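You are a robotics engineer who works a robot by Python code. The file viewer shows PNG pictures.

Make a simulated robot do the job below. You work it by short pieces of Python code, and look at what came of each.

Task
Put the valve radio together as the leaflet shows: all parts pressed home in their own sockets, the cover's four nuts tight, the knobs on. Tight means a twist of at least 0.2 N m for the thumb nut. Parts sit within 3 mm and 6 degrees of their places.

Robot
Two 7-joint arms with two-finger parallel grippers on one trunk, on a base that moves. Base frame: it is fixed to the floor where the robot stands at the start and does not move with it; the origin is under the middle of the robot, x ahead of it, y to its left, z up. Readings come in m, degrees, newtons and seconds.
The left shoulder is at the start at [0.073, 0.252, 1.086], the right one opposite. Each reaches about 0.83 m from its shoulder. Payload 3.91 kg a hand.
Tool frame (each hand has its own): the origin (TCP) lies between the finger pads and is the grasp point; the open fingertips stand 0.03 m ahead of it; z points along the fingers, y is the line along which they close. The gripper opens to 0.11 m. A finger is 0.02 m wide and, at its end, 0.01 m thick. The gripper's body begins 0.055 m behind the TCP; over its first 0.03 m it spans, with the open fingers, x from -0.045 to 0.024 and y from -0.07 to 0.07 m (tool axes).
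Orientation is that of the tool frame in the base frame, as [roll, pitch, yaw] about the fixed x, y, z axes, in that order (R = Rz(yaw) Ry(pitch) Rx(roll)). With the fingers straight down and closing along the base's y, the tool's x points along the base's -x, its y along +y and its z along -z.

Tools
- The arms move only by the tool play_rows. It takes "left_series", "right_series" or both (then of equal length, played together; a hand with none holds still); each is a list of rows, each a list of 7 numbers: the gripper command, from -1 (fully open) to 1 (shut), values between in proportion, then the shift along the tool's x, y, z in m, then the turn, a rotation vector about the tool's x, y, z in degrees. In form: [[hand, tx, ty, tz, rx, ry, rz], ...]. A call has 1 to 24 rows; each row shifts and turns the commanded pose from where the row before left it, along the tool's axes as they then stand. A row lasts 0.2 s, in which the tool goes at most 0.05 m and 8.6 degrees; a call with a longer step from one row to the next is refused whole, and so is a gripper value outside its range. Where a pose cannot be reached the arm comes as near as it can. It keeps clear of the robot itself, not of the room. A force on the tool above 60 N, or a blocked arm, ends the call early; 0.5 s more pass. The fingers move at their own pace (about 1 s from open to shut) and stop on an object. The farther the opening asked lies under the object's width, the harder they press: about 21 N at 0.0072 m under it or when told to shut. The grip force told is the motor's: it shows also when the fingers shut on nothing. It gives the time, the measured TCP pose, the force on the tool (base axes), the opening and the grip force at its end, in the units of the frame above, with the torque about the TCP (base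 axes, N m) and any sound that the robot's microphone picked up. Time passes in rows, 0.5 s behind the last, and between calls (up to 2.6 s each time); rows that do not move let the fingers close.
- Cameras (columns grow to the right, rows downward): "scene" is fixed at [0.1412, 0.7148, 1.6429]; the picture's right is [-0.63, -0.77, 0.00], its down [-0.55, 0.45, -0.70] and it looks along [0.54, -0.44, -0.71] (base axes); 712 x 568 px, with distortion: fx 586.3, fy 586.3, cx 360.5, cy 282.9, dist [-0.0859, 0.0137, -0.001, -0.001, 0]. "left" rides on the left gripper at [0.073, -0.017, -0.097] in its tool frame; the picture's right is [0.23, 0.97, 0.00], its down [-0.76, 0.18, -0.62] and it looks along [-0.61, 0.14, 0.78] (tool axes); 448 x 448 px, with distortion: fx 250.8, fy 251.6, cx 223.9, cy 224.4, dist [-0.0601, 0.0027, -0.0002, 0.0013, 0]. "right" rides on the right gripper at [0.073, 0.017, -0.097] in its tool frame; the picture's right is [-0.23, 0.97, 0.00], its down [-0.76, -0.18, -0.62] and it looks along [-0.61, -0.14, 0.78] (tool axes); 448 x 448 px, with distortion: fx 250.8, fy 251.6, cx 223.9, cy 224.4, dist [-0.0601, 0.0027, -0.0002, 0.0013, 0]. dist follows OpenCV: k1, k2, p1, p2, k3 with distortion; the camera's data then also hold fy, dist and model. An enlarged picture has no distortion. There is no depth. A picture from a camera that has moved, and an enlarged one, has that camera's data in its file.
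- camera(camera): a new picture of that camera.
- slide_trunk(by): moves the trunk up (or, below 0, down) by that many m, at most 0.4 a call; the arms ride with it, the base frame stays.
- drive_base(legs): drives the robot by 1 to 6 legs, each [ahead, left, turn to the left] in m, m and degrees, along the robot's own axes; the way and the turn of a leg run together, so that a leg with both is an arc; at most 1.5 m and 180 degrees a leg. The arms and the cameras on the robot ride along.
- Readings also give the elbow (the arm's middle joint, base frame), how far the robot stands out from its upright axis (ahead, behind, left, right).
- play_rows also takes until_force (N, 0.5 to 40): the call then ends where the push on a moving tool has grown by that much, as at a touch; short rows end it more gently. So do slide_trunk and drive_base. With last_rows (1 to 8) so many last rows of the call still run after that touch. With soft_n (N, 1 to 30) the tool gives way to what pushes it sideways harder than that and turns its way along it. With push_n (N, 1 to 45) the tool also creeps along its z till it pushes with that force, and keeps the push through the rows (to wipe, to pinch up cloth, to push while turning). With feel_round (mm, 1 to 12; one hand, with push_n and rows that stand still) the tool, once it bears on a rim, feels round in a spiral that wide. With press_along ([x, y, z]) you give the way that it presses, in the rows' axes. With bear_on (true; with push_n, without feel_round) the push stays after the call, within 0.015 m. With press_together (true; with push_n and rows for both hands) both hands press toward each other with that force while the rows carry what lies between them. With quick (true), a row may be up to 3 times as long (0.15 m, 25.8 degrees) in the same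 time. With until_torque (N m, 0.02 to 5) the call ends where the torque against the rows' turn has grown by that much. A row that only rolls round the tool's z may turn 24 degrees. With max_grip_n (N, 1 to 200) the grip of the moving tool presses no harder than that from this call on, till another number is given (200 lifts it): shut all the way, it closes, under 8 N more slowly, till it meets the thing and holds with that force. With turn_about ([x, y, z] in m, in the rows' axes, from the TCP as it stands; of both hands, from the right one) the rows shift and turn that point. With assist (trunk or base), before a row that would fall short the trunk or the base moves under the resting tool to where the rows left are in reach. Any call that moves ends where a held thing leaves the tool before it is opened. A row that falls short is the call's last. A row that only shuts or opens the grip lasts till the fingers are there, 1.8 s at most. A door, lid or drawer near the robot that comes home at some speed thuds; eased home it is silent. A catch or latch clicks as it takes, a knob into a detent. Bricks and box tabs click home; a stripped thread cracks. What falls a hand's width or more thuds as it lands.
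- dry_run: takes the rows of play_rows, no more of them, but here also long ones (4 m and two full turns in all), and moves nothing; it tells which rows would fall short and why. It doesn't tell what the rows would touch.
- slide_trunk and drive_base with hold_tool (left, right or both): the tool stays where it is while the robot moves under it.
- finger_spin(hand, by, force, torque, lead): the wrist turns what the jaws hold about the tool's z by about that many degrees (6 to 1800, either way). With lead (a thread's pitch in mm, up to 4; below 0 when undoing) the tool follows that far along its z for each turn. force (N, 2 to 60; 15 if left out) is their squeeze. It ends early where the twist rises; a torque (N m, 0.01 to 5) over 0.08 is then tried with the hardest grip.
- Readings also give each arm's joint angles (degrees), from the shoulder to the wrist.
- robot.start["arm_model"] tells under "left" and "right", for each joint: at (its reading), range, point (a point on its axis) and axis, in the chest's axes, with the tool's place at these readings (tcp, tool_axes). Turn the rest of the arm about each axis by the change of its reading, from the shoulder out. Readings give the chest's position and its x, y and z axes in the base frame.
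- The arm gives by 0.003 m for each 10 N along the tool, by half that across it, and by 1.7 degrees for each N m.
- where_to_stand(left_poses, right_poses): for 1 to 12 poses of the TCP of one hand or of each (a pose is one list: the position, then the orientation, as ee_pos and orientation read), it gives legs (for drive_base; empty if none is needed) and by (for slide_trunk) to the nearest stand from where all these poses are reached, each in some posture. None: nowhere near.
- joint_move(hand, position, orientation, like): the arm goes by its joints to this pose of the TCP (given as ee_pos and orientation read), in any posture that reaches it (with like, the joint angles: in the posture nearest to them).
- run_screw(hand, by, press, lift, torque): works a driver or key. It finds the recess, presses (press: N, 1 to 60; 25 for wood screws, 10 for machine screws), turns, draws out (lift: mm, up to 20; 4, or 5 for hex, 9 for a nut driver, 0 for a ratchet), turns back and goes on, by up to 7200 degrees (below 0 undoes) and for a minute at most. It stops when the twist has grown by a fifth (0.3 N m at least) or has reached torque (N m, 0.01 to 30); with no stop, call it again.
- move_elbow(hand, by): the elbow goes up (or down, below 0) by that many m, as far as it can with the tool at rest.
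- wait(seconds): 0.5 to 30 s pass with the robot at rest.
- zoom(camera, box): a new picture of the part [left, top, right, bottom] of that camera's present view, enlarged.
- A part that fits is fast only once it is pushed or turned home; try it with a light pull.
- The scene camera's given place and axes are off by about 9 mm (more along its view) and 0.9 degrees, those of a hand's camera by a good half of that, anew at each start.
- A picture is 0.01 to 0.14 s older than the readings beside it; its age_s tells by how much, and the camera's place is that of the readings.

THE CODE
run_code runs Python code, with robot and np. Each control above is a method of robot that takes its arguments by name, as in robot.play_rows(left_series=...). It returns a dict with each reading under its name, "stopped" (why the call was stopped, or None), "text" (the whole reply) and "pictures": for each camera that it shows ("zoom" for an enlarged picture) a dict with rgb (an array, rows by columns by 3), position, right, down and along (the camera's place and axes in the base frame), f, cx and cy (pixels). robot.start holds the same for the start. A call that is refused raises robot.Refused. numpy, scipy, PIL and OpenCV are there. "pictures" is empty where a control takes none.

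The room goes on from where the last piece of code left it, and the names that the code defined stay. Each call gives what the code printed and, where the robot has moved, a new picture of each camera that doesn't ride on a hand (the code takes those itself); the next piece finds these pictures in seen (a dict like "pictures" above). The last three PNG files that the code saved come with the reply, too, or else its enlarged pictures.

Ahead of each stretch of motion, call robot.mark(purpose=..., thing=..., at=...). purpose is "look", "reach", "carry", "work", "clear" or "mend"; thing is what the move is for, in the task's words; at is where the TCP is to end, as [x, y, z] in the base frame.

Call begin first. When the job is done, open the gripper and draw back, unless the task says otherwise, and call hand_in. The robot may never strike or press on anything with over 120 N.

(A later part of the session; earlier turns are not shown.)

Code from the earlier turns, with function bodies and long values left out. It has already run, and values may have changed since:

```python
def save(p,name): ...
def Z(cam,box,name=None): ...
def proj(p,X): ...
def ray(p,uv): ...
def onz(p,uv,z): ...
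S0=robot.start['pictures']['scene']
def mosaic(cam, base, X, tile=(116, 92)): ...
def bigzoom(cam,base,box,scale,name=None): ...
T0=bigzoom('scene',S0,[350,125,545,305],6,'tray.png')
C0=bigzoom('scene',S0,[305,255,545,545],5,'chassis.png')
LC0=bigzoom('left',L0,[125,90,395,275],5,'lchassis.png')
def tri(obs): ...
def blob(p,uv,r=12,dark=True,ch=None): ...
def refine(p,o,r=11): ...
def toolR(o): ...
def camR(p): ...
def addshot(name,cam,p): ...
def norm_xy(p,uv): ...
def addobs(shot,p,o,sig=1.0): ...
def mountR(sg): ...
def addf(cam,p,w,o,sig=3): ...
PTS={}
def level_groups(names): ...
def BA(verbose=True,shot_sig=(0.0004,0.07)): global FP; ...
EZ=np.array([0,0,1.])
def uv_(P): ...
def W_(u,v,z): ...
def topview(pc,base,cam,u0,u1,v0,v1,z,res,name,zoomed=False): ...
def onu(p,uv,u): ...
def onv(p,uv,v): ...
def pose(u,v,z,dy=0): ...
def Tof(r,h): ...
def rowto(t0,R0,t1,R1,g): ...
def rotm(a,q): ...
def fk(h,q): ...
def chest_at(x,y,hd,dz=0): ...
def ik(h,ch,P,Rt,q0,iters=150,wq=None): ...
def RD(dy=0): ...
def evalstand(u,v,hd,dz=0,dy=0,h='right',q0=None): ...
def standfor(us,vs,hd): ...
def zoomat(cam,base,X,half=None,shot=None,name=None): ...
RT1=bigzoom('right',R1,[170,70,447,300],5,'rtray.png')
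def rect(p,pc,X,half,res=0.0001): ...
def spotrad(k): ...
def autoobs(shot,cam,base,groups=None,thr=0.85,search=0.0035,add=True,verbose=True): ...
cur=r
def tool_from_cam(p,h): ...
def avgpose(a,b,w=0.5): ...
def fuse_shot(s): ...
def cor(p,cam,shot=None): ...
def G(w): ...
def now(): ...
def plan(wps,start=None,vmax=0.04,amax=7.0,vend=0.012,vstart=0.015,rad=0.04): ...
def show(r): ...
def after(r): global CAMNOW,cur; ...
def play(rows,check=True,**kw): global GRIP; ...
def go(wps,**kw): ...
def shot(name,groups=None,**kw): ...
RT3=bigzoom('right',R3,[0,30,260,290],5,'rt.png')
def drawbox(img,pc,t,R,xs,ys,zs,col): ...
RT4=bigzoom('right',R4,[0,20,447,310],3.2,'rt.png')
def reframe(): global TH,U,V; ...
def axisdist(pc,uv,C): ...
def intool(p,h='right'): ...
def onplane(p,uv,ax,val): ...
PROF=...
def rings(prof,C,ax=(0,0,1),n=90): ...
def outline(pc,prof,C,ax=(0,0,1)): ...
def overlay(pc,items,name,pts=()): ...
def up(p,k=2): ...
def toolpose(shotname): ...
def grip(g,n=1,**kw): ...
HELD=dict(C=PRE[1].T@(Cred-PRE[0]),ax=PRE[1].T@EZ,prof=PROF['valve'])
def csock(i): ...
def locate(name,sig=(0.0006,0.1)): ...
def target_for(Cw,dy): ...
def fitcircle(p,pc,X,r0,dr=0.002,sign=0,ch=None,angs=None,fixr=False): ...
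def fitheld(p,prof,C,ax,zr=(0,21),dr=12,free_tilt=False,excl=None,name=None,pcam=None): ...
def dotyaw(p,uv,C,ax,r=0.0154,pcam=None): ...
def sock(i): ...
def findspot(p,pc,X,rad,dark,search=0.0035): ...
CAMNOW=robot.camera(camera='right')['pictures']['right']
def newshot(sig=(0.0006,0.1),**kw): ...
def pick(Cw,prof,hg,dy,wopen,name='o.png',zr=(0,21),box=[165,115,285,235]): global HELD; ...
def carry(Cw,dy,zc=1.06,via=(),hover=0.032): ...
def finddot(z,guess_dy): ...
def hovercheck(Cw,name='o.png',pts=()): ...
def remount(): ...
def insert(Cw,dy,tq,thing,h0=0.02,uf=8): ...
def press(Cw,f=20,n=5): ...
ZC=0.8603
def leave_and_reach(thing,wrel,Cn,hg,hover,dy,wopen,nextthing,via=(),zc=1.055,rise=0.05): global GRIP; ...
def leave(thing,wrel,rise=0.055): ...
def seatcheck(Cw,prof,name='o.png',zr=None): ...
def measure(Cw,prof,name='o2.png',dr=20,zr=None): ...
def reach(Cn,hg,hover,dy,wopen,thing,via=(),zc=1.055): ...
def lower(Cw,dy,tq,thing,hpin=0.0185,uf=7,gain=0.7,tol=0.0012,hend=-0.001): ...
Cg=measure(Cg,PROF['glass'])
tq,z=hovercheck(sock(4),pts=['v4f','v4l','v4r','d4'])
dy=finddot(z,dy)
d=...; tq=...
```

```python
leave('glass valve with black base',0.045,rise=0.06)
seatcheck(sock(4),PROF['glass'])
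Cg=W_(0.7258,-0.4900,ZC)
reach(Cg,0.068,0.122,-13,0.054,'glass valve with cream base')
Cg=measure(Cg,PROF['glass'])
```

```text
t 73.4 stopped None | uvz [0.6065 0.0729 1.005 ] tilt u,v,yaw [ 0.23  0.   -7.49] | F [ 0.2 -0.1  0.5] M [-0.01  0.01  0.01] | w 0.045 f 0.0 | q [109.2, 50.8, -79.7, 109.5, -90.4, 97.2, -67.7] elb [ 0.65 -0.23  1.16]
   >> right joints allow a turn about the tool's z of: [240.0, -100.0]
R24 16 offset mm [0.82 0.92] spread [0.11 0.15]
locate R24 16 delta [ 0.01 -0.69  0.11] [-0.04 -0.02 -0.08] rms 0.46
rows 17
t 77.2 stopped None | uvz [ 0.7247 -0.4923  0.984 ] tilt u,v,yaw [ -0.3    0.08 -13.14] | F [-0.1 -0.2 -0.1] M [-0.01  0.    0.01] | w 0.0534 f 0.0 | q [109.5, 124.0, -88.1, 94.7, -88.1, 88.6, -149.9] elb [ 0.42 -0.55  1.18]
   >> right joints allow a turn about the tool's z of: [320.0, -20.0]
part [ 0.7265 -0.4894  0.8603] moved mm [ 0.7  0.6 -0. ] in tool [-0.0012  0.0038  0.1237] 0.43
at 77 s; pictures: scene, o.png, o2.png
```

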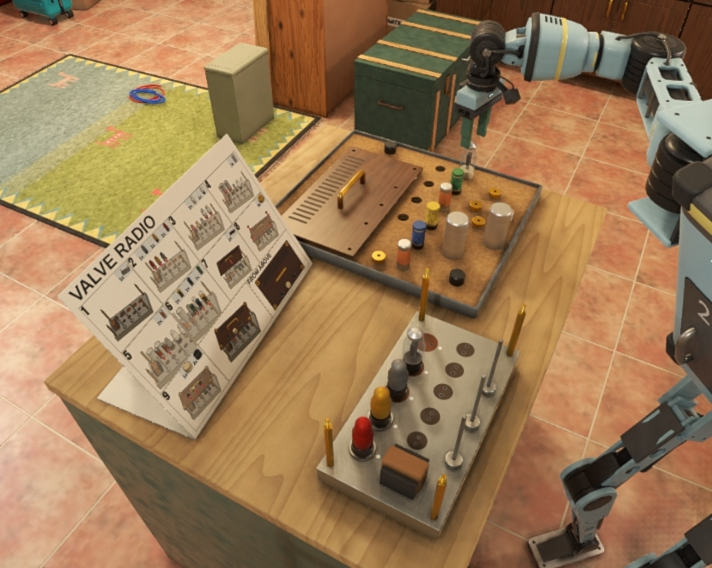

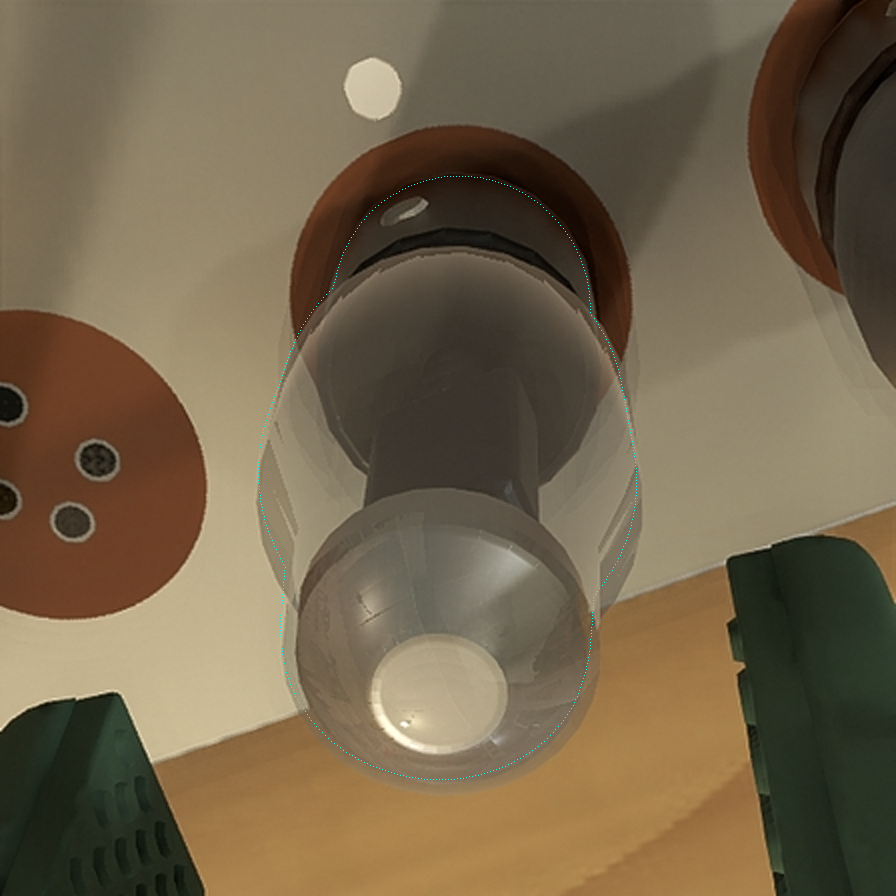

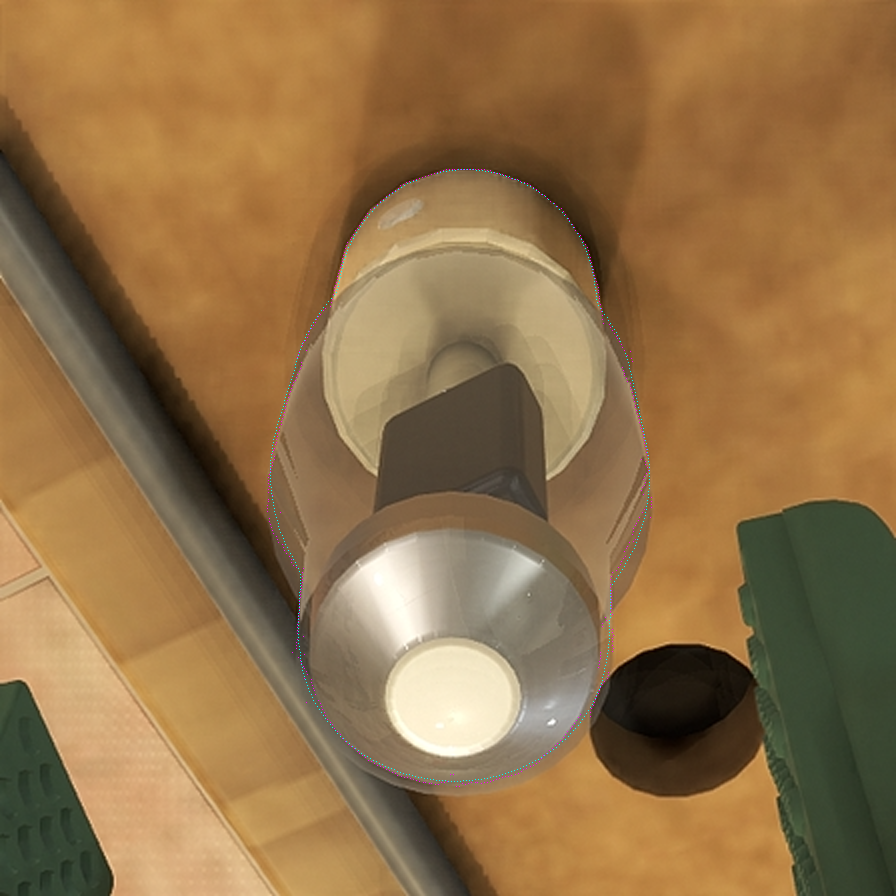

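```python
z=pick(Cg,PROF['glass'],0.068,-13,0.054,zr=(0,20),name='o2.png')
def finddot2(z,guess):
    zz=dict(z); a=z['rgb'].astype(float); s=(a[...,2]+1)/(a[...,0]+1); zz['rgb']=np.repeat(np.clip(s*200,0,255)[...,None],3,2).astype(np.uint8); return finddot(zz,guess)
dy=finddot2(z,-13); dy=dy if abs(dy+13)<4 else -13
robot.mark(purpose='carry',thing='glass valve with cream base',at=[float(x) for x in sock(5)+EZ*0.068])
assert 0.031<cur['right_gripper_width']<0.038
play(carry(sock(5),dy,zc=1.11,hover=0.028))
tq,z=hovercheck(sock(5),pts=['v5f','v5l','v5r','d5']); finddot2(z,dy)
```

```text
t 79.4 stopped None | uvz [ 0.7247 -0.4891  0.9269] tilt u,v,yaw [  0.05  -0.27 -13.05] | F [-0.4 -0.2 -0.4] M [ 0.    0.05 -0.01] | w 0.0342 f 21.4 | q [110.7, 123.0, -97.6, 94.4, -89.3, 79.5, -149.3] elb [ 0.43 -0.55  1.17]
   >> right joints allow a turn about the tool's z of: [320.0, -20.0]
held [-0.0015  0.      0.0666] [ 0.0001 -0.      0.0666] 0.67
dot [287.  258.4] [290.3 268.4] height 14.0 tool angle -11.16
rows 21
t 84.1 stopped None | uvz [0.6048 0.0148 0.9763] tilt u,v,yaw [  0.17   0.07 -11.16] | F [ 0.1 -0.  -0.2] M [-0.01  0.02 -0.02] | w 0.0342 f 21.1 | q [105.4, 60.8, -80.1, 119.0, -92.2, 94.0, -64.7] elb [ 0.65 -0.29  1.15]
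   >> right joints allow a turn about the tool's z of: [230.0, -100.0]
R25 8 offset mm [ 0.08 -1.27] spread [0.15 0.2 ]
locate R25 8 delta [0.18 0.67 0.71] [ 0.02  0.01 -0.05] rms 0.65
held [ 0.0001 -0.      0.0666] [ 0.0002 -0.0001  0.0666] 0.72
base rel socket mm [-0.1  0.6 30.5]
dot [292.8 405.9] [292.  417.2] height 13.9 tool angle -10.76
at 84 s; pictures: scene, o2.png, o.png
```

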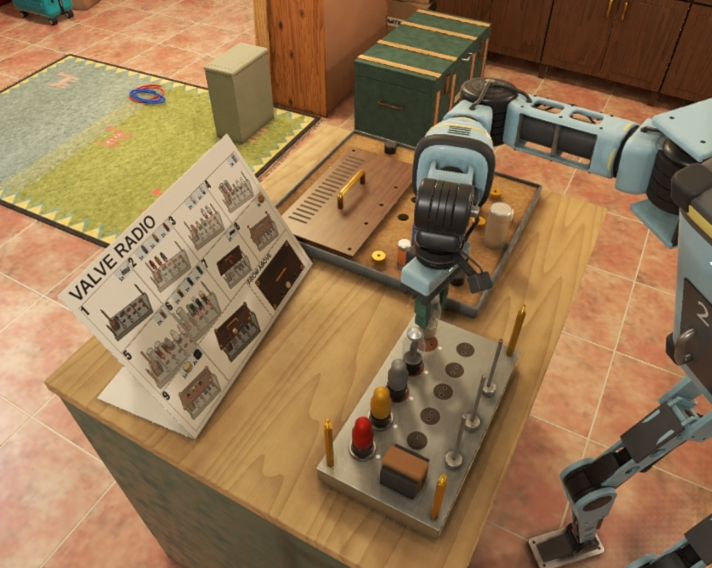

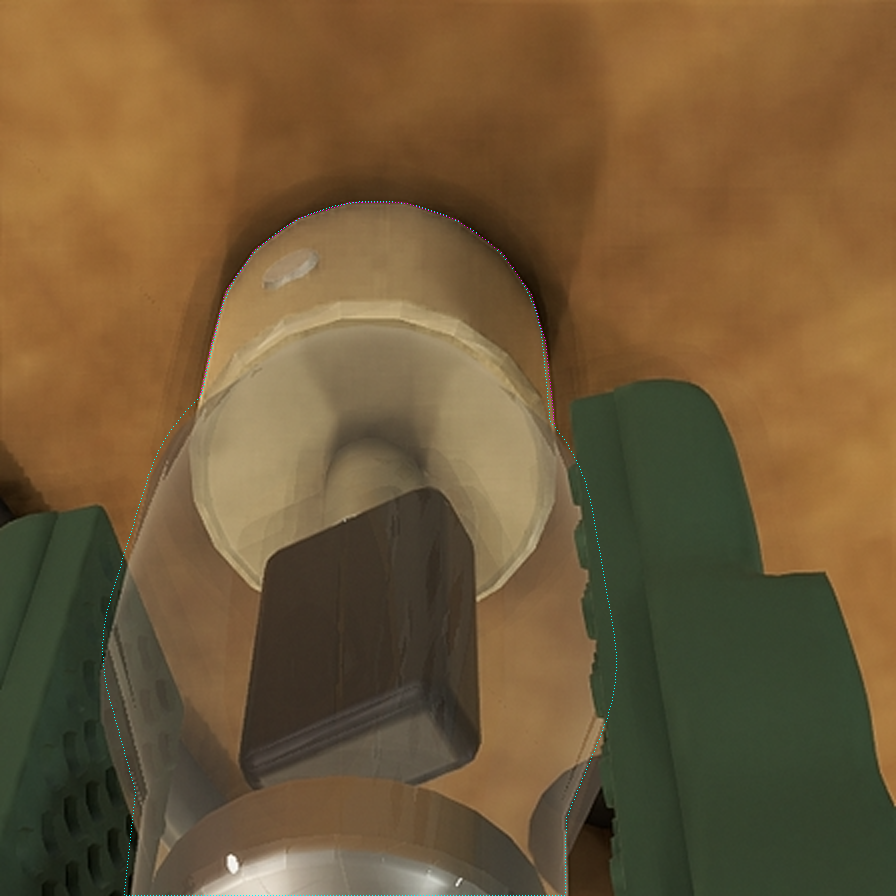

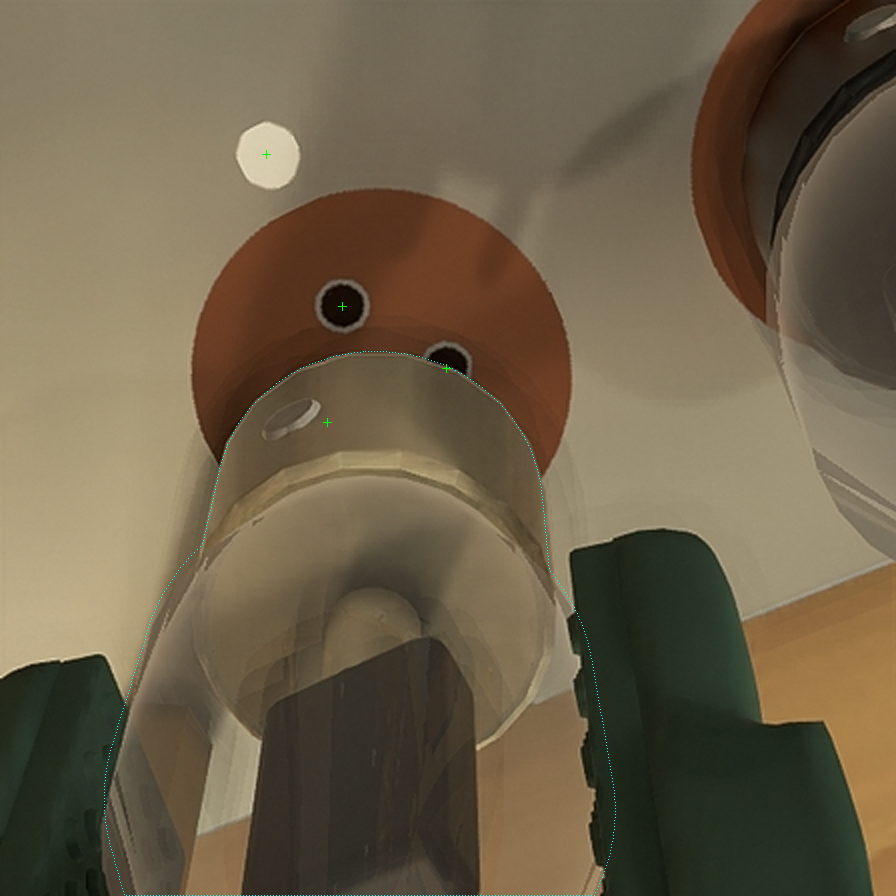

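```python
HELD['C']=HELD['C']+np.array([-0.0004,0,0.0005])
tq,d=lower(sock(5),-11.5,tq,'glass valve with cream base')
if d[2]<9: tq,d=press(sock(5))
```

```text
t 85.9 stopped stopped in row 7 (right hand): the force on the tool changed by as much as was asked; the commanded pose now lies on the row's line, as far along as the tool got | uvz [0.605  0.0154 0.9568] tilt u,v,yaw [ -0.19   0.29 -11.58] | F [-1.4 -0.3 -4. ] M [-0.01  0.16 -0.06] | w 0.0342 f 20.8 | q [103.1, 60.6, -81.0, 118.5, -94.4, 92.4, -64.8] elb [ 0.65 -0.29  1.14]
   >> right joints allow a turn about the tool's z of: [230.0, -100.0] / stopped in row 7 (right hand): the force on the tool changed by as much as was asked; the commanded pose now lies on the row's line, as far along as the tool got
locate R26 6 delta [-0.09  0.2  -0.34] [-0.02  0.03  0.07] rms 0.65
  base rel socket [-0.1  0.4  9.5]
at 86 s; pictures: scene, 790_zoom.png, 791_zoom.png, 792_zoom.png
```

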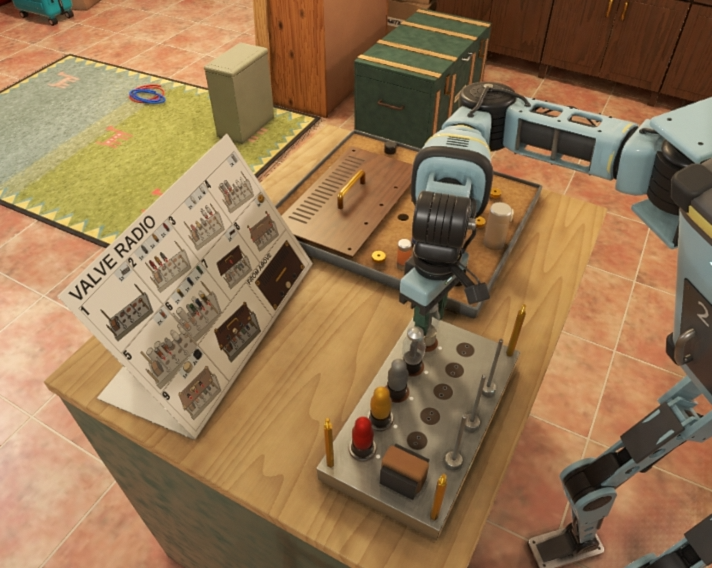

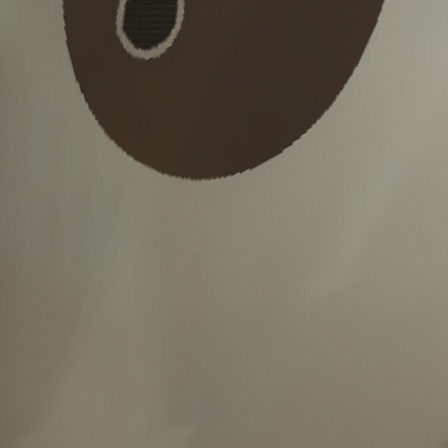

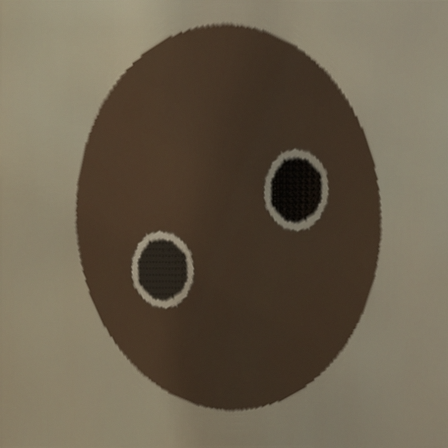

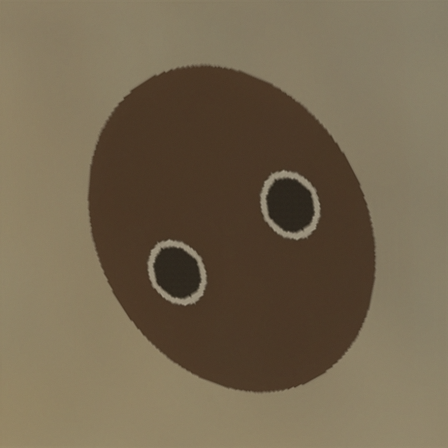

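```python
tq,d=press(sock(5),n=6)
```

```text
t 87.4 stopped None | uvz [0.6053 0.0154 0.948 ] tilt u,v,yaw [ -0.17  -0.05 -11.56] | F [-2.2 -3.  13. ] M [-0.28  0.11 -0.07] | w 0.0342 f 21.6 | q [102.0, 60.4, -81.3, 118.2, -95.7, 91.6, -64.7] elb [ 0.65 -0.29  1.14]
   >> right joints allow a turn about the tool's z of: [230.0, -100.0] / heard: snap
R27 7 offset mm [ 1.2  -0.34] spread [0.11 0.11]
locate R27 7 delta [-0.18  0.46  0.23] [-0.1   0.22 -0.06] rms 1.06
base rel socket [-0.2  0.4  1. ]
at 87 s; pictures: scene, o.png
```

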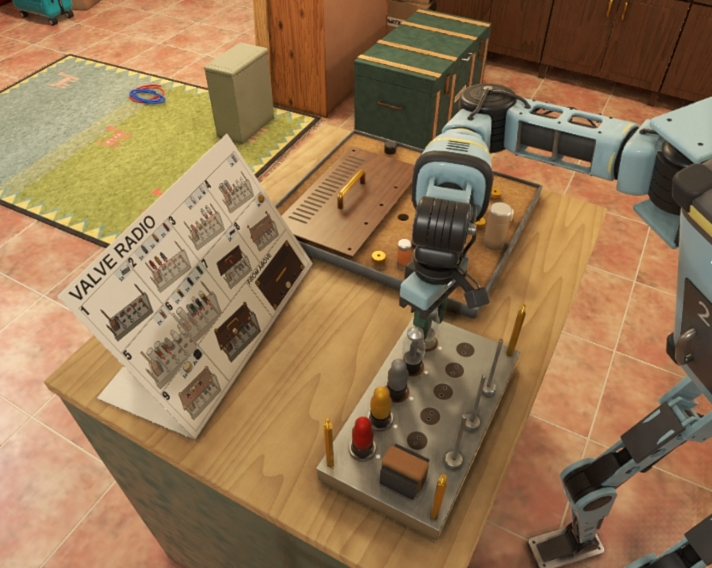

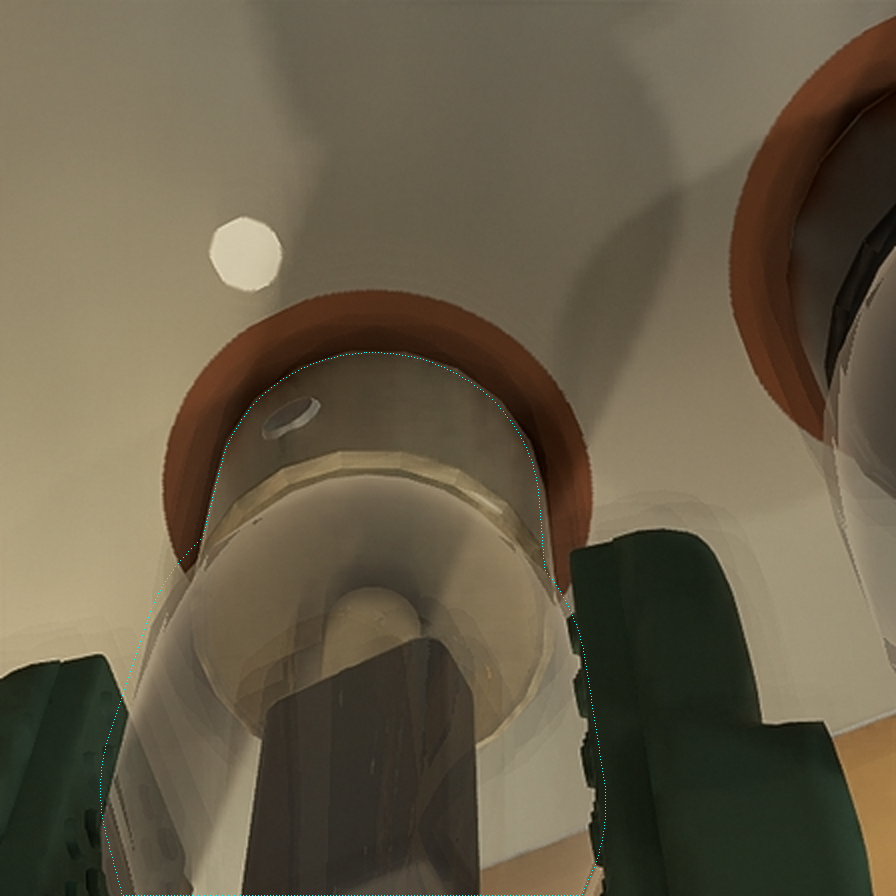

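```python
r4=cor(RT4,'right','R4'); r3=cor(RT3,'right','R3'); r1=cor(RT1,'right','R1'); T0c=cor(T0,'scene')
XA,e=tri([(r4,(965,311)),(r3,(294,889)),(T0c,(648,569)),(r1,(735,1016))]); print('canA top',uv_(XA),e)
XB,e=tri([(T0c,(913,513)),(r1,(510,998))]); print('canB top',uv_(XB),e)
for nm,p,pc in (('R4',RT4,r4),('R3',RT3,r3),('S',T0,T0c)):
    X,r_,q=fitcircle(p,pc,XA,0.018,0.0013); print(nm,'flat',uv_(X),r_,q)
X,r_,q=fitcircle(RT4,r4,XA-EZ*0.002,0.0205,0.0015); print('outer',uv_(X),r_,q)
for uv in [(581,590),(714,590),(553,765),(686,775)]: print(axisdist(T0c,uv,XA))
for uv in [(863,260),(885,330),(1030,250),(975,205)]: print('r4',axisdist(r4,uv,XA))
print('bottom',onv(T0c,(615,822),uv_(XA)[1]+0.0195))
c0=cor(C0,'scene'); l0=cor(LC0,'left','L0')
for h in (0.005,0.006,0.007):
    for p,pc in ((C0,c0),(LC0,l0)):
        X,r_,q=fitcircle(p,pc,sock(2)+EZ*h,0.0188,0.0012,sign=-1); X2,r2,q2=fitcircle(p,pc,sock(2)+EZ*h,0.0162,0.0012,sign=1); print(h,(uv_(X-sock(2))*1000).round(2),round(r_*1000,2),round(q,2),(uv_(X2-sock(2))*1000).round(2),round(r2*1000,2))
```

```text
canA top [ 0.6563 -0.2349  0.9477] 0.0007819999916370233
canB top [ 0.5937 -0.3028  0.9473] 0.0002820099111977811
R4 flat [ 0.6567 -0.2351  0.9477] 0.018963583937948572 1.0
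R3 flat [ 0.6568 -0.2351  0.9477] 0.019038445641606238 1.0
S flat [ 0.6567 -0.2349  0.9477] 0.01900382781762435 0.9666666666666667
outer [ 0.6559 -0.2354  0.9457] 0.02047166292515849 0.5888888888888889
(20.4, 0.9362)
(-20.5, 0.9436)
(21.5, 0.8611)
(-22.0, 0.8653)
r4 (-19.4, 0.8097)
r4 (-20.1, 0.9283)
r4 (19.4, 0.9678)
r4 (20.7, 0.8917)
bottom [ 0.649  -0.2154  0.8585]
0.005 [ 0.34 -0.29  5.  ] 19.17 1.0 [ 0.35 -0.32  5.  ] 16.64
0.005 [0.64 0.13 5.  ] 19.21 0.99 [0.68 0.16 5.  ] 16.66
0.006 [0.1  0.28 6.  ] 19.14 0.98 [0.11 0.25 6.  ] 16.62
0.006 [ 0.02 -0.07  6.  ] 19.16 0.99 [ 0.02 -0.01  6.  ] 16.64
0.007 [-0.15  0.84  7.  ] 19.12 1.0 [-0.15  0.82  7.  ] 16.58
0.007 [-0.64 -0.23  7.  ] 19.12 1.0 [-0.63 -0.19  7.  ] 16.58
at 87 s; pictures: none, as the robot has not moved
```

```python
PROF['can']=[(0,21.8),(4,20.8),(85.5,20.7),(87.4,19.0)]
leave('glass valve with cream base',0.045,rise=0.06)
seatcheck(sock(5),PROF['glass'])
Ca=W_(0.6567,-0.2351,ZC)
reach(Ca,0.088,0.125,0,0.062,'shielding can')
t,R=now(); z=up(zoomat('right',CAMNOW,Ca+EZ*0.05,75)); overlay(intool(z),[(PROF['can'],R.T@(Ca-t),R.T@EZ)],'o2.png')
```

```text
t 88.8 stopped None | uvz [0.6046 0.0159 1.0058] tilt u,v,yaw [  0.03  -0.49 -11.4 ] | F [-0.6 -1.3  0. ] M [ 0.02 -0.02 -0.02] | w 0.045 f 0.0 | q [107.2, 60.3, -76.9, 119.0, -89.7, 98.1, -63.8] elb [ 0.65 -0.29  1.15]
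   >> right joints allow a turn about the tool's z of: [230.0, -100.0]
R28 8 offset mm [-0.09  0.54] spread [0.11 0.15]
locate R28 8 delta [ 0.26 -0.13 -0.51] [ 0.01 -0.01 -0.13] rms 0.45
rows 10
t 91.4 stopped None | uvz [ 0.6563 -0.2355  0.9864] tilt u,v,yaw [ 0.03  0.09 -0.02] | F [0.8 0.4 0.4] M [-0.02  0.01  0.  ] | w 0.0622 f 0.1 | q [104.7, 106.9, -80.8, 128.1, -87.5, 88.9, -112.3] elb [ 0.51 -0.51  1.18]
   >> right joints allow a turn about the tool's z of: [280.0, -60.0]
at 91 s; pictures: scene, o.png, o2.png
```

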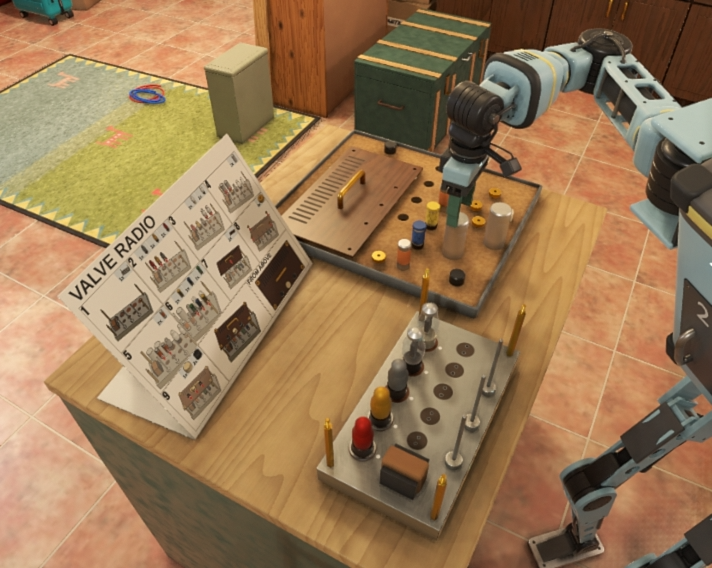

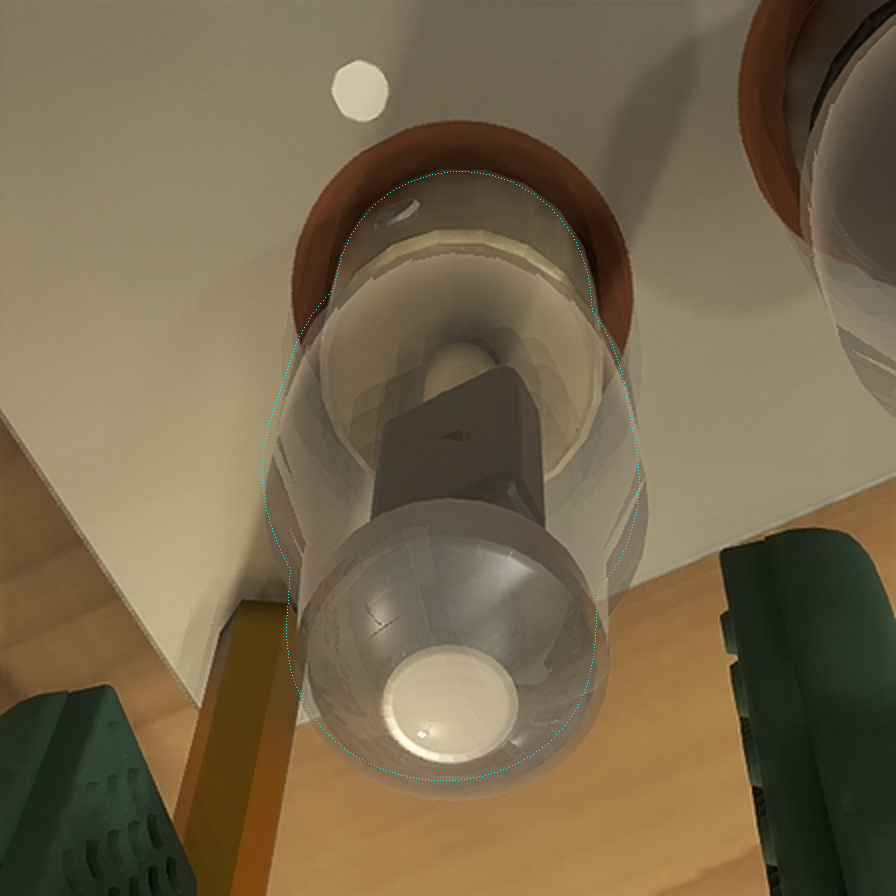

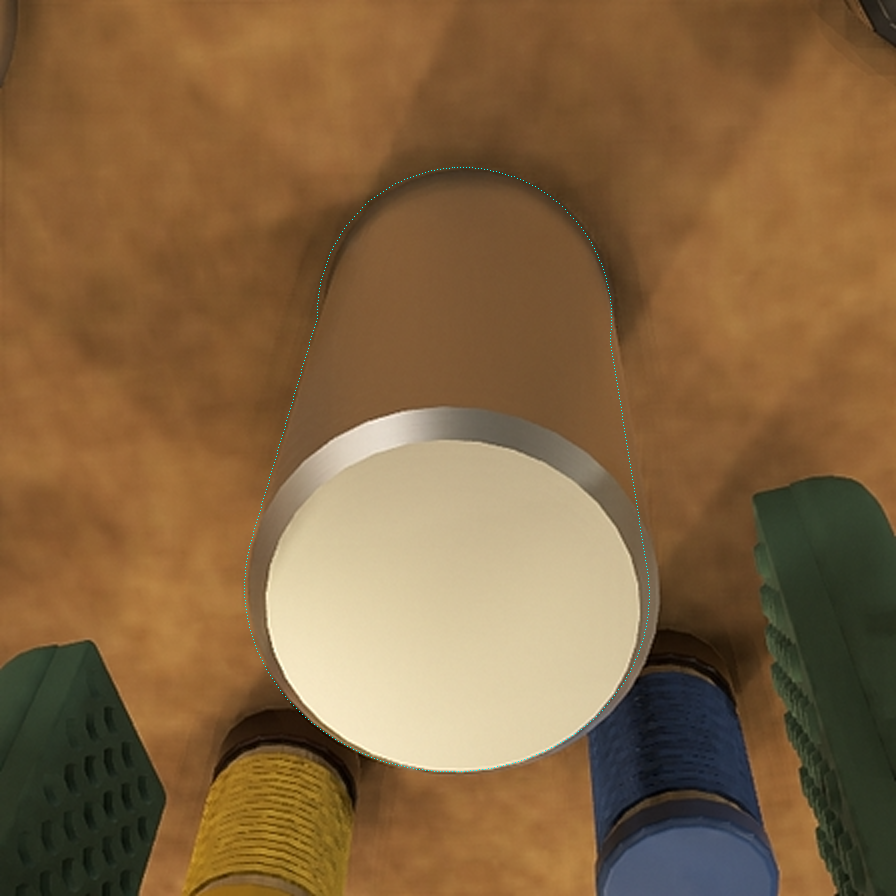

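```python
PROF['can']=[(0,22.0),(4,21.1),(85.4,21.1),(87.4,19.0)]
def inworld(p):
    t,R=now(); q=intool(p)
    q.update(position=t+R@q['position'],right=R@q['right'],down=R@q['down'],along=R@q['along']); return q
X,r_,q=fitcircle(z,inworld(z),Ca+EZ*0.0874,0.019,0.0015,sign=-1); print(uv_(X),r_,q)
Ca=np.r_[X[:2],ZC]
z=pick(Ca,PROF['can'],0.088,0,0.060,zr=(0,50),name='o2.png',box=[150,100,300,250])
t,R=now(); zt=up(zoomat('right',CAMNOW,Ca+EZ*0.0874,75)); X,r_,q=fitcircle(zt,inworld(zt),Ca+EZ*0.0874,0.019,0.0012,sign=-1,angs=np.r_[np.arange(125,236,3),np.arange(-30,30,3)]); print('top in tool',R.T@(X-t),r_,q)
overlay(intool(zt),[(PROF['can'],HELD['C'],HELD['ax'])],'o.png')
```

```text
[ 0.6572 -0.2346  0.9477] 0.018965052702995807 0.9111111111111111
t 93.6 stopped None | uvz [ 0.6579 -0.2343  0.9461] tilt u,v,yaw [-0.    0.07 -0.06] | F [-0.3 -0.6  0.1] M [ 0.01 -0.02  0.01] | w 0.0421 f 20.4 | q [102.8, 106.2, -86.6, 127.6, -91.9, 82.4, -112.0] elb [ 0.52 -0.51  1.18]
   >> right joints allow a turn about the tool's z of: [280.0, -60.0]
held [ 0.0006 -0.0002  0.0858] [ 0.0012 -0.0001  0.0858] 0.66
top in tool [ 0.0014  0.0002 -0.0016] 0.01876408979595369 0.8596491228070176
at 94 s; pictures: scene, o2.png, o.png
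```

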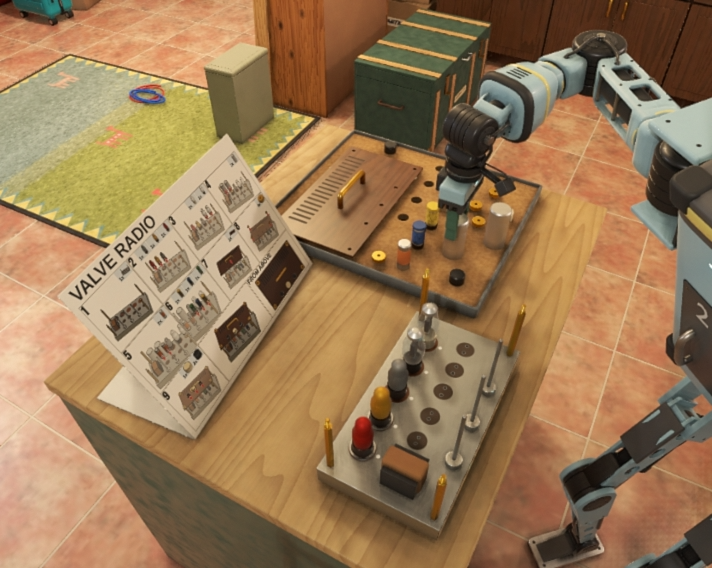

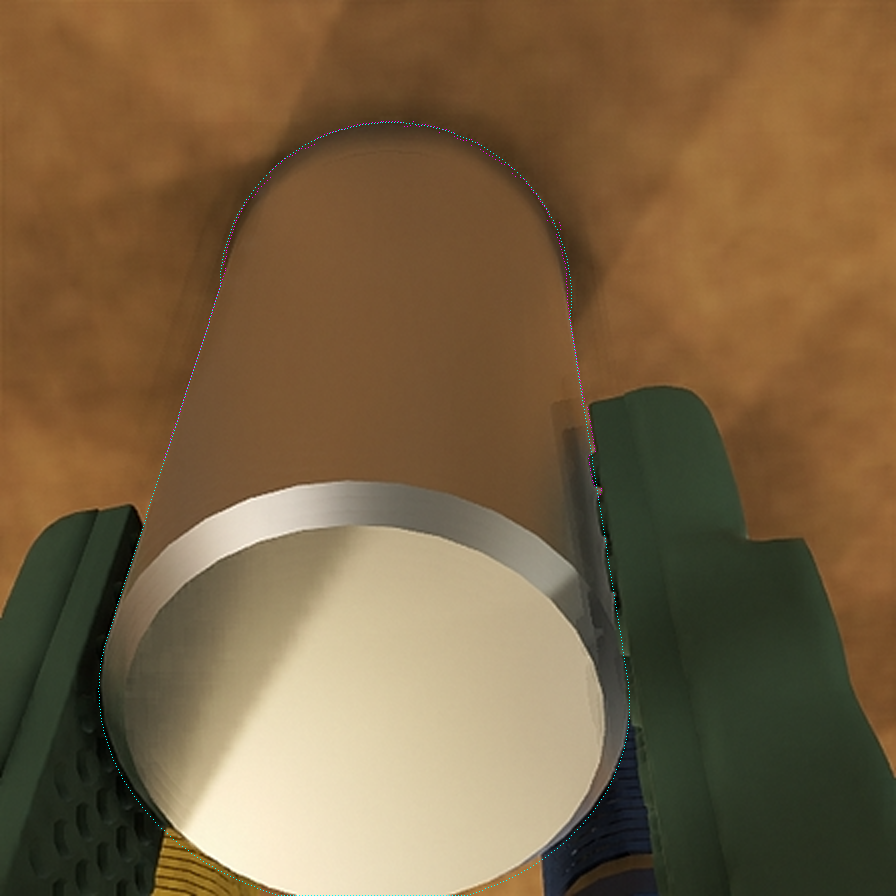

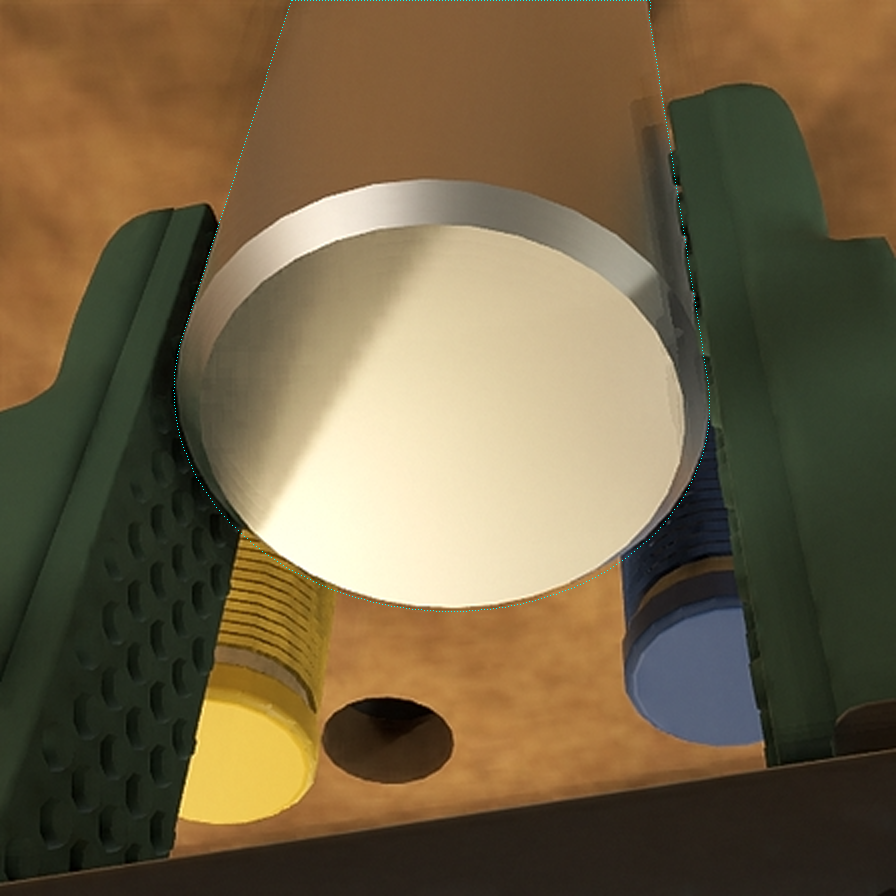

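```python
HELD['C']=np.array([0.0007,0.0,0.0869]); HELD['zr']=(0,50)
robot.mark(purpose='carry',thing='shielding can',at=[float(x) for x in sock(1)+EZ*0.087])
rows=carry(sock(1),0,zc=1.112,hover=0.09)
play(rows)
def hovercheck(Cw,name='o.png',pts=(),box=[165,95,285,215],extra=()):
    n,tq=newshot(); z=up(Z('right',box))
    C,q=fitheld(z,HELD['prof'],HELD['C'],HELD['ax'],zr=HELD['zr'],dr=10); print('held',HELD['C'],C,round(q,2)); HELD['C']=C
    print('base rel socket mm',(uv_(tq[0]+tq[1]@C-Cw)*1000).round(1),'axis',np.degrees(uv_(tq[1]@HELD['ax'])[:2]).round(2))
    overlay(cor(z,'right',n),[(HELD['prof'],tq[0]+tq[1]@C,tq[1]@HELD['ax'])]+list(extra),name,[PTS[k] for k in pts]); return tq,z
tq,z=hovercheck(sock(1),pts=['d1','d2'],box=[140,70,300,230],extra=[(PROF['valve'],sock(1))])
zs=zoomat('scene',S0,sock(1)+EZ*0.06,60,name='zs.png')
```

```text
rows 19
t 97.8 stopped None | uvz [0.6049 0.2382 1.0573] tilt u,v,yaw [ 0.02  0.08 -0.08] | F [ 0.1  0.2 -0.4] M [ 0.    0.   -0.02] | w 0.0421 f 20.8 | q [119.5, 21.1, -85.3, 70.7, -86.9, 98.1, -83.6] elb [ 0.61 -0.07  1.2 ]
   >> right joints allow a turn about the tool's z of: [250.0, -80.0]
R29 12 offset mm [ 0.55 -0.41] spread [0.13 0.14]
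locate R29 12 delta [-0.51  0.47  0.41] [-0.07  0.04  0.05] rms 0.69
held [0.0007 0.     0.0869] [ 0.001  -0.0002  0.0869] 0.72
base rel socket mm [-1.7 -0.7 90.9] axis [0.07 0.03]
at 98 s; pictures: scene, o.png, zs.png
```

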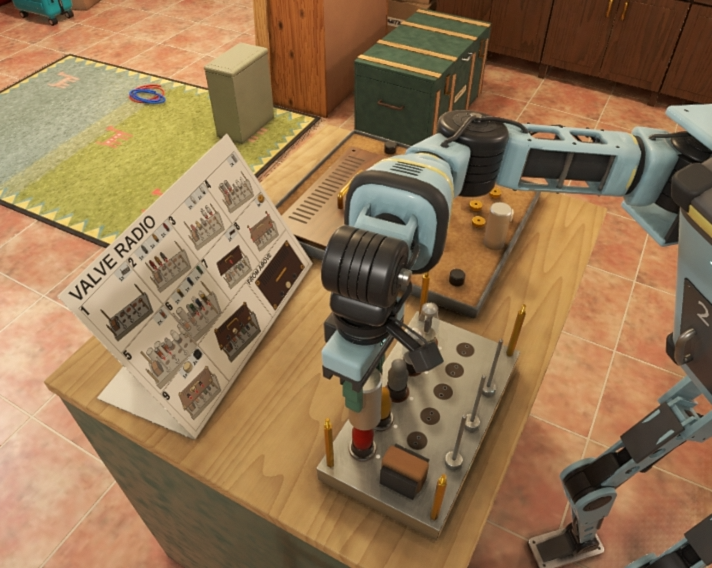

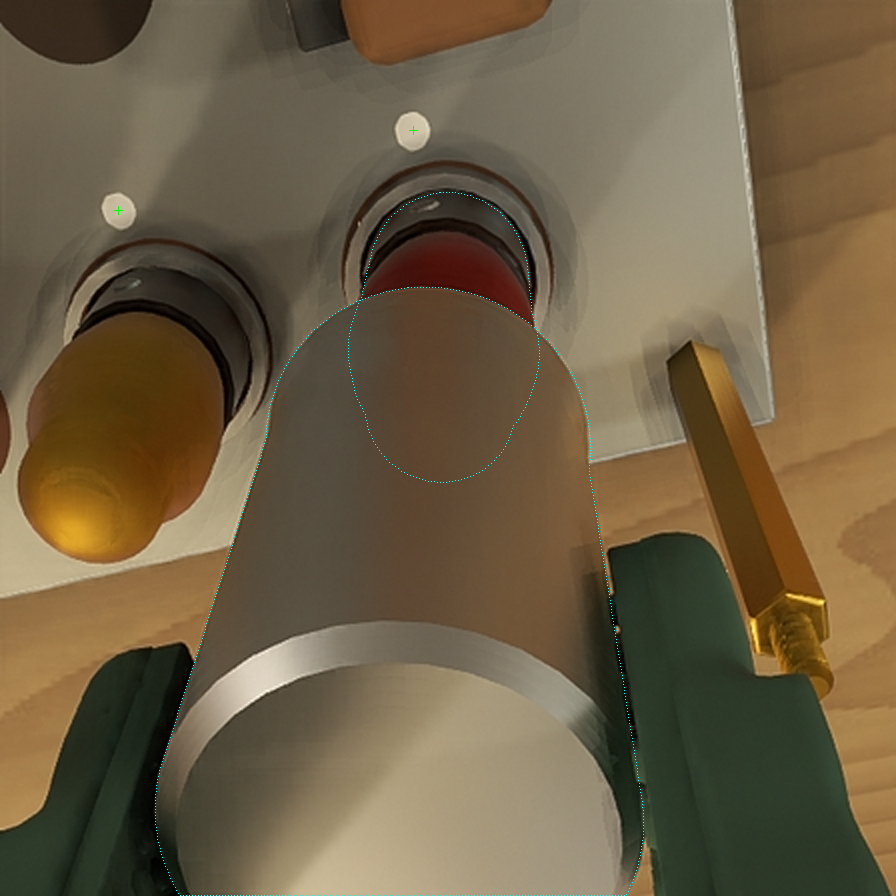

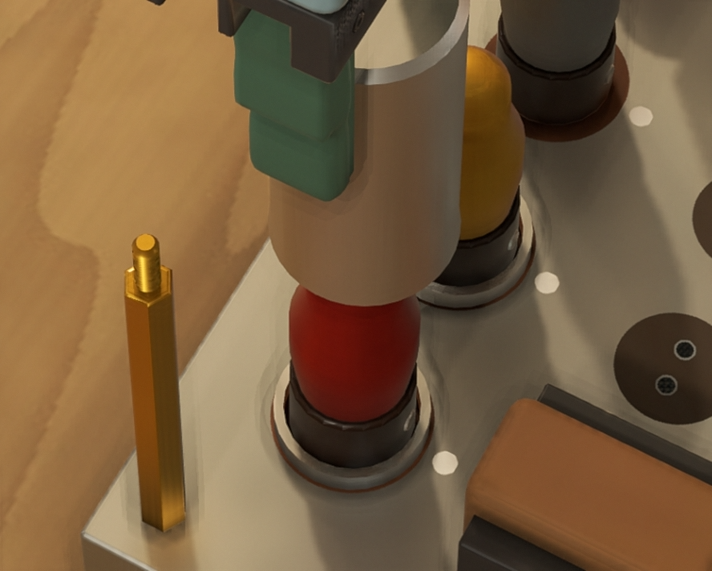

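```python
HELD['C']=np.array([0.0008,-0.0001,0.0869])
robot.mark(purpose='work',thing='shielding can',at=[float(x) for x in sock(1)+EZ*0.087])
a=target_for(sock(1)+EZ*0.075,0); b=target_for(sock(1)+EZ*0.012,0)
go([(a[0],a[1],1.0,0.005),(b[0],b[1],1.0)],start=tq,vmax=0.013,vstart=0.008,vend=0.005)
tq,z=hovercheck(sock(1),pts=['d1','d2'],box=[140,70,300,230])
```

```text
t 99.8 stopped None | uvz [0.6053 0.2389 0.9767] tilt u,v,yaw [ 0.01  0.08 -0.01] | F [-0.4 -1.1 -1.3] M [ 0.01 -0.    0.01] | w 0.0421 f 20.6 | q [112.5, 21.9, -88.0, 72.2, -91.4, 91.2, -83.3] elb [ 0.61 -0.07  1.16]
   >> right joints allow a turn about the tool's z of: [250.0, -80.0]
R30 7 offset mm [-0.72  0.5 ] spread [0.16 0.24]
locate R30 7 delta [0.19 0.37 1.04] [-0.01 -0.05 -0.03] rms 0.28
held [ 0.0008 -0.0001  0.0869] [ 0.001  -0.0002  0.0869] 0.72
base rel socket mm [-0.3 -0.1 11.1] axis [-0.03  0.02]
at 100 s; pictures: scene, o.png
```

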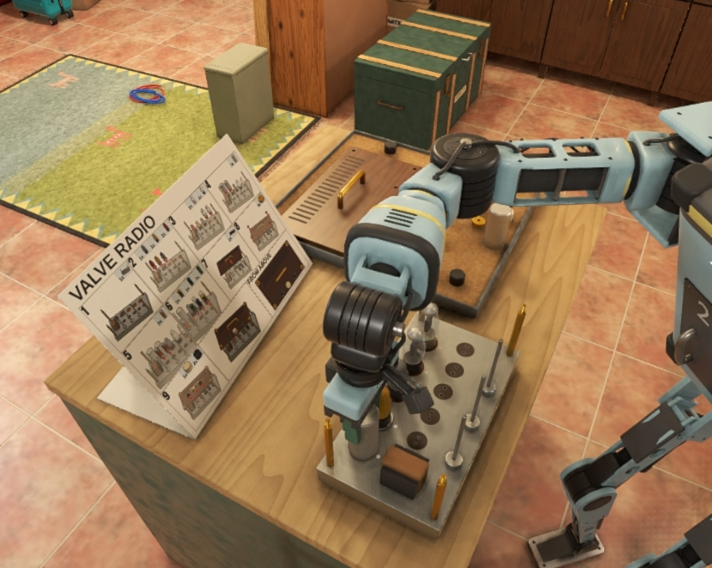

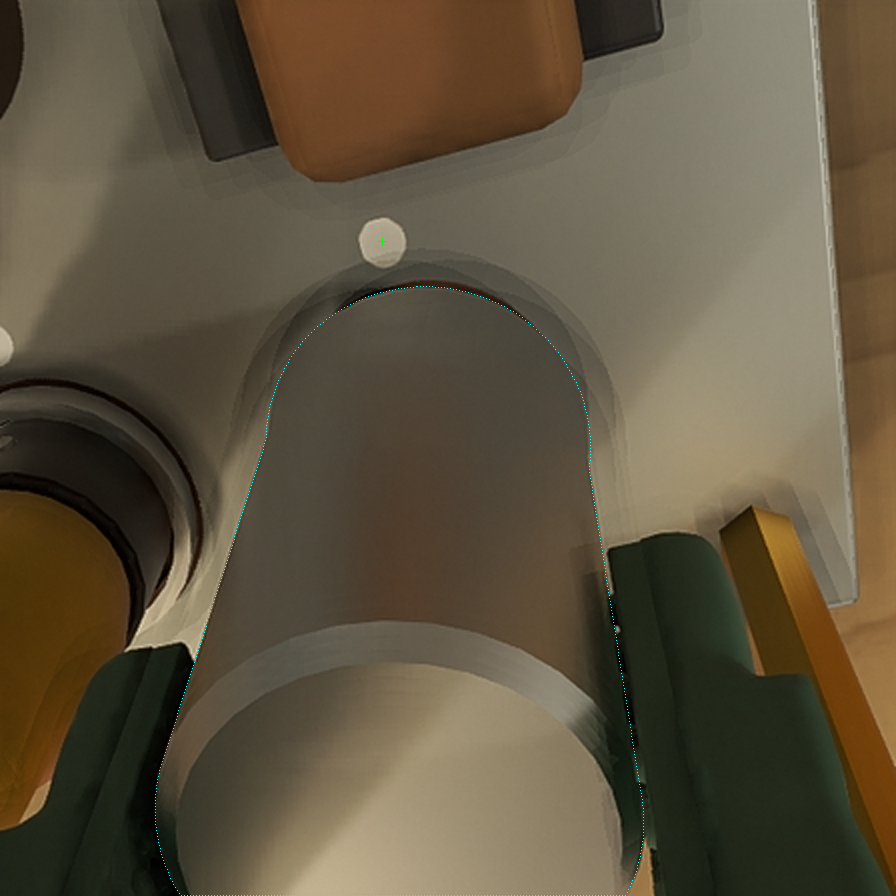

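```python
tq,d=lower(sock(1),0,tq,'shielding can',hpin=0.010,hend=-0.003)
```

```text
t 100.8 stopped None | uvz [0.6071 0.2398 0.9669] tilt u,v,yaw [-0.02  0.06 -0.04] | F [0.7 2.1 3.1] M [-0.13  0.01  0.  ] | w 0.0421 f 21.1 | q [111.5, 21.8, -88.3, 72.0, -92.0, 90.2, -83.5] elb [ 0.61 -0.07  1.16]
   >> right joints allow a turn about the tool's z of: [250.0, -80.0] / heard: snap
locate R31 7 delta [-0.99 -0.07  0.35] [-0.    0.04 -0.04] rms 0.49
  base rel socket [0.  0.4 0.5]
at 101 s; pictures: scene, 858_zoom.png, 859_zoom.png, 860_zoom.png
```

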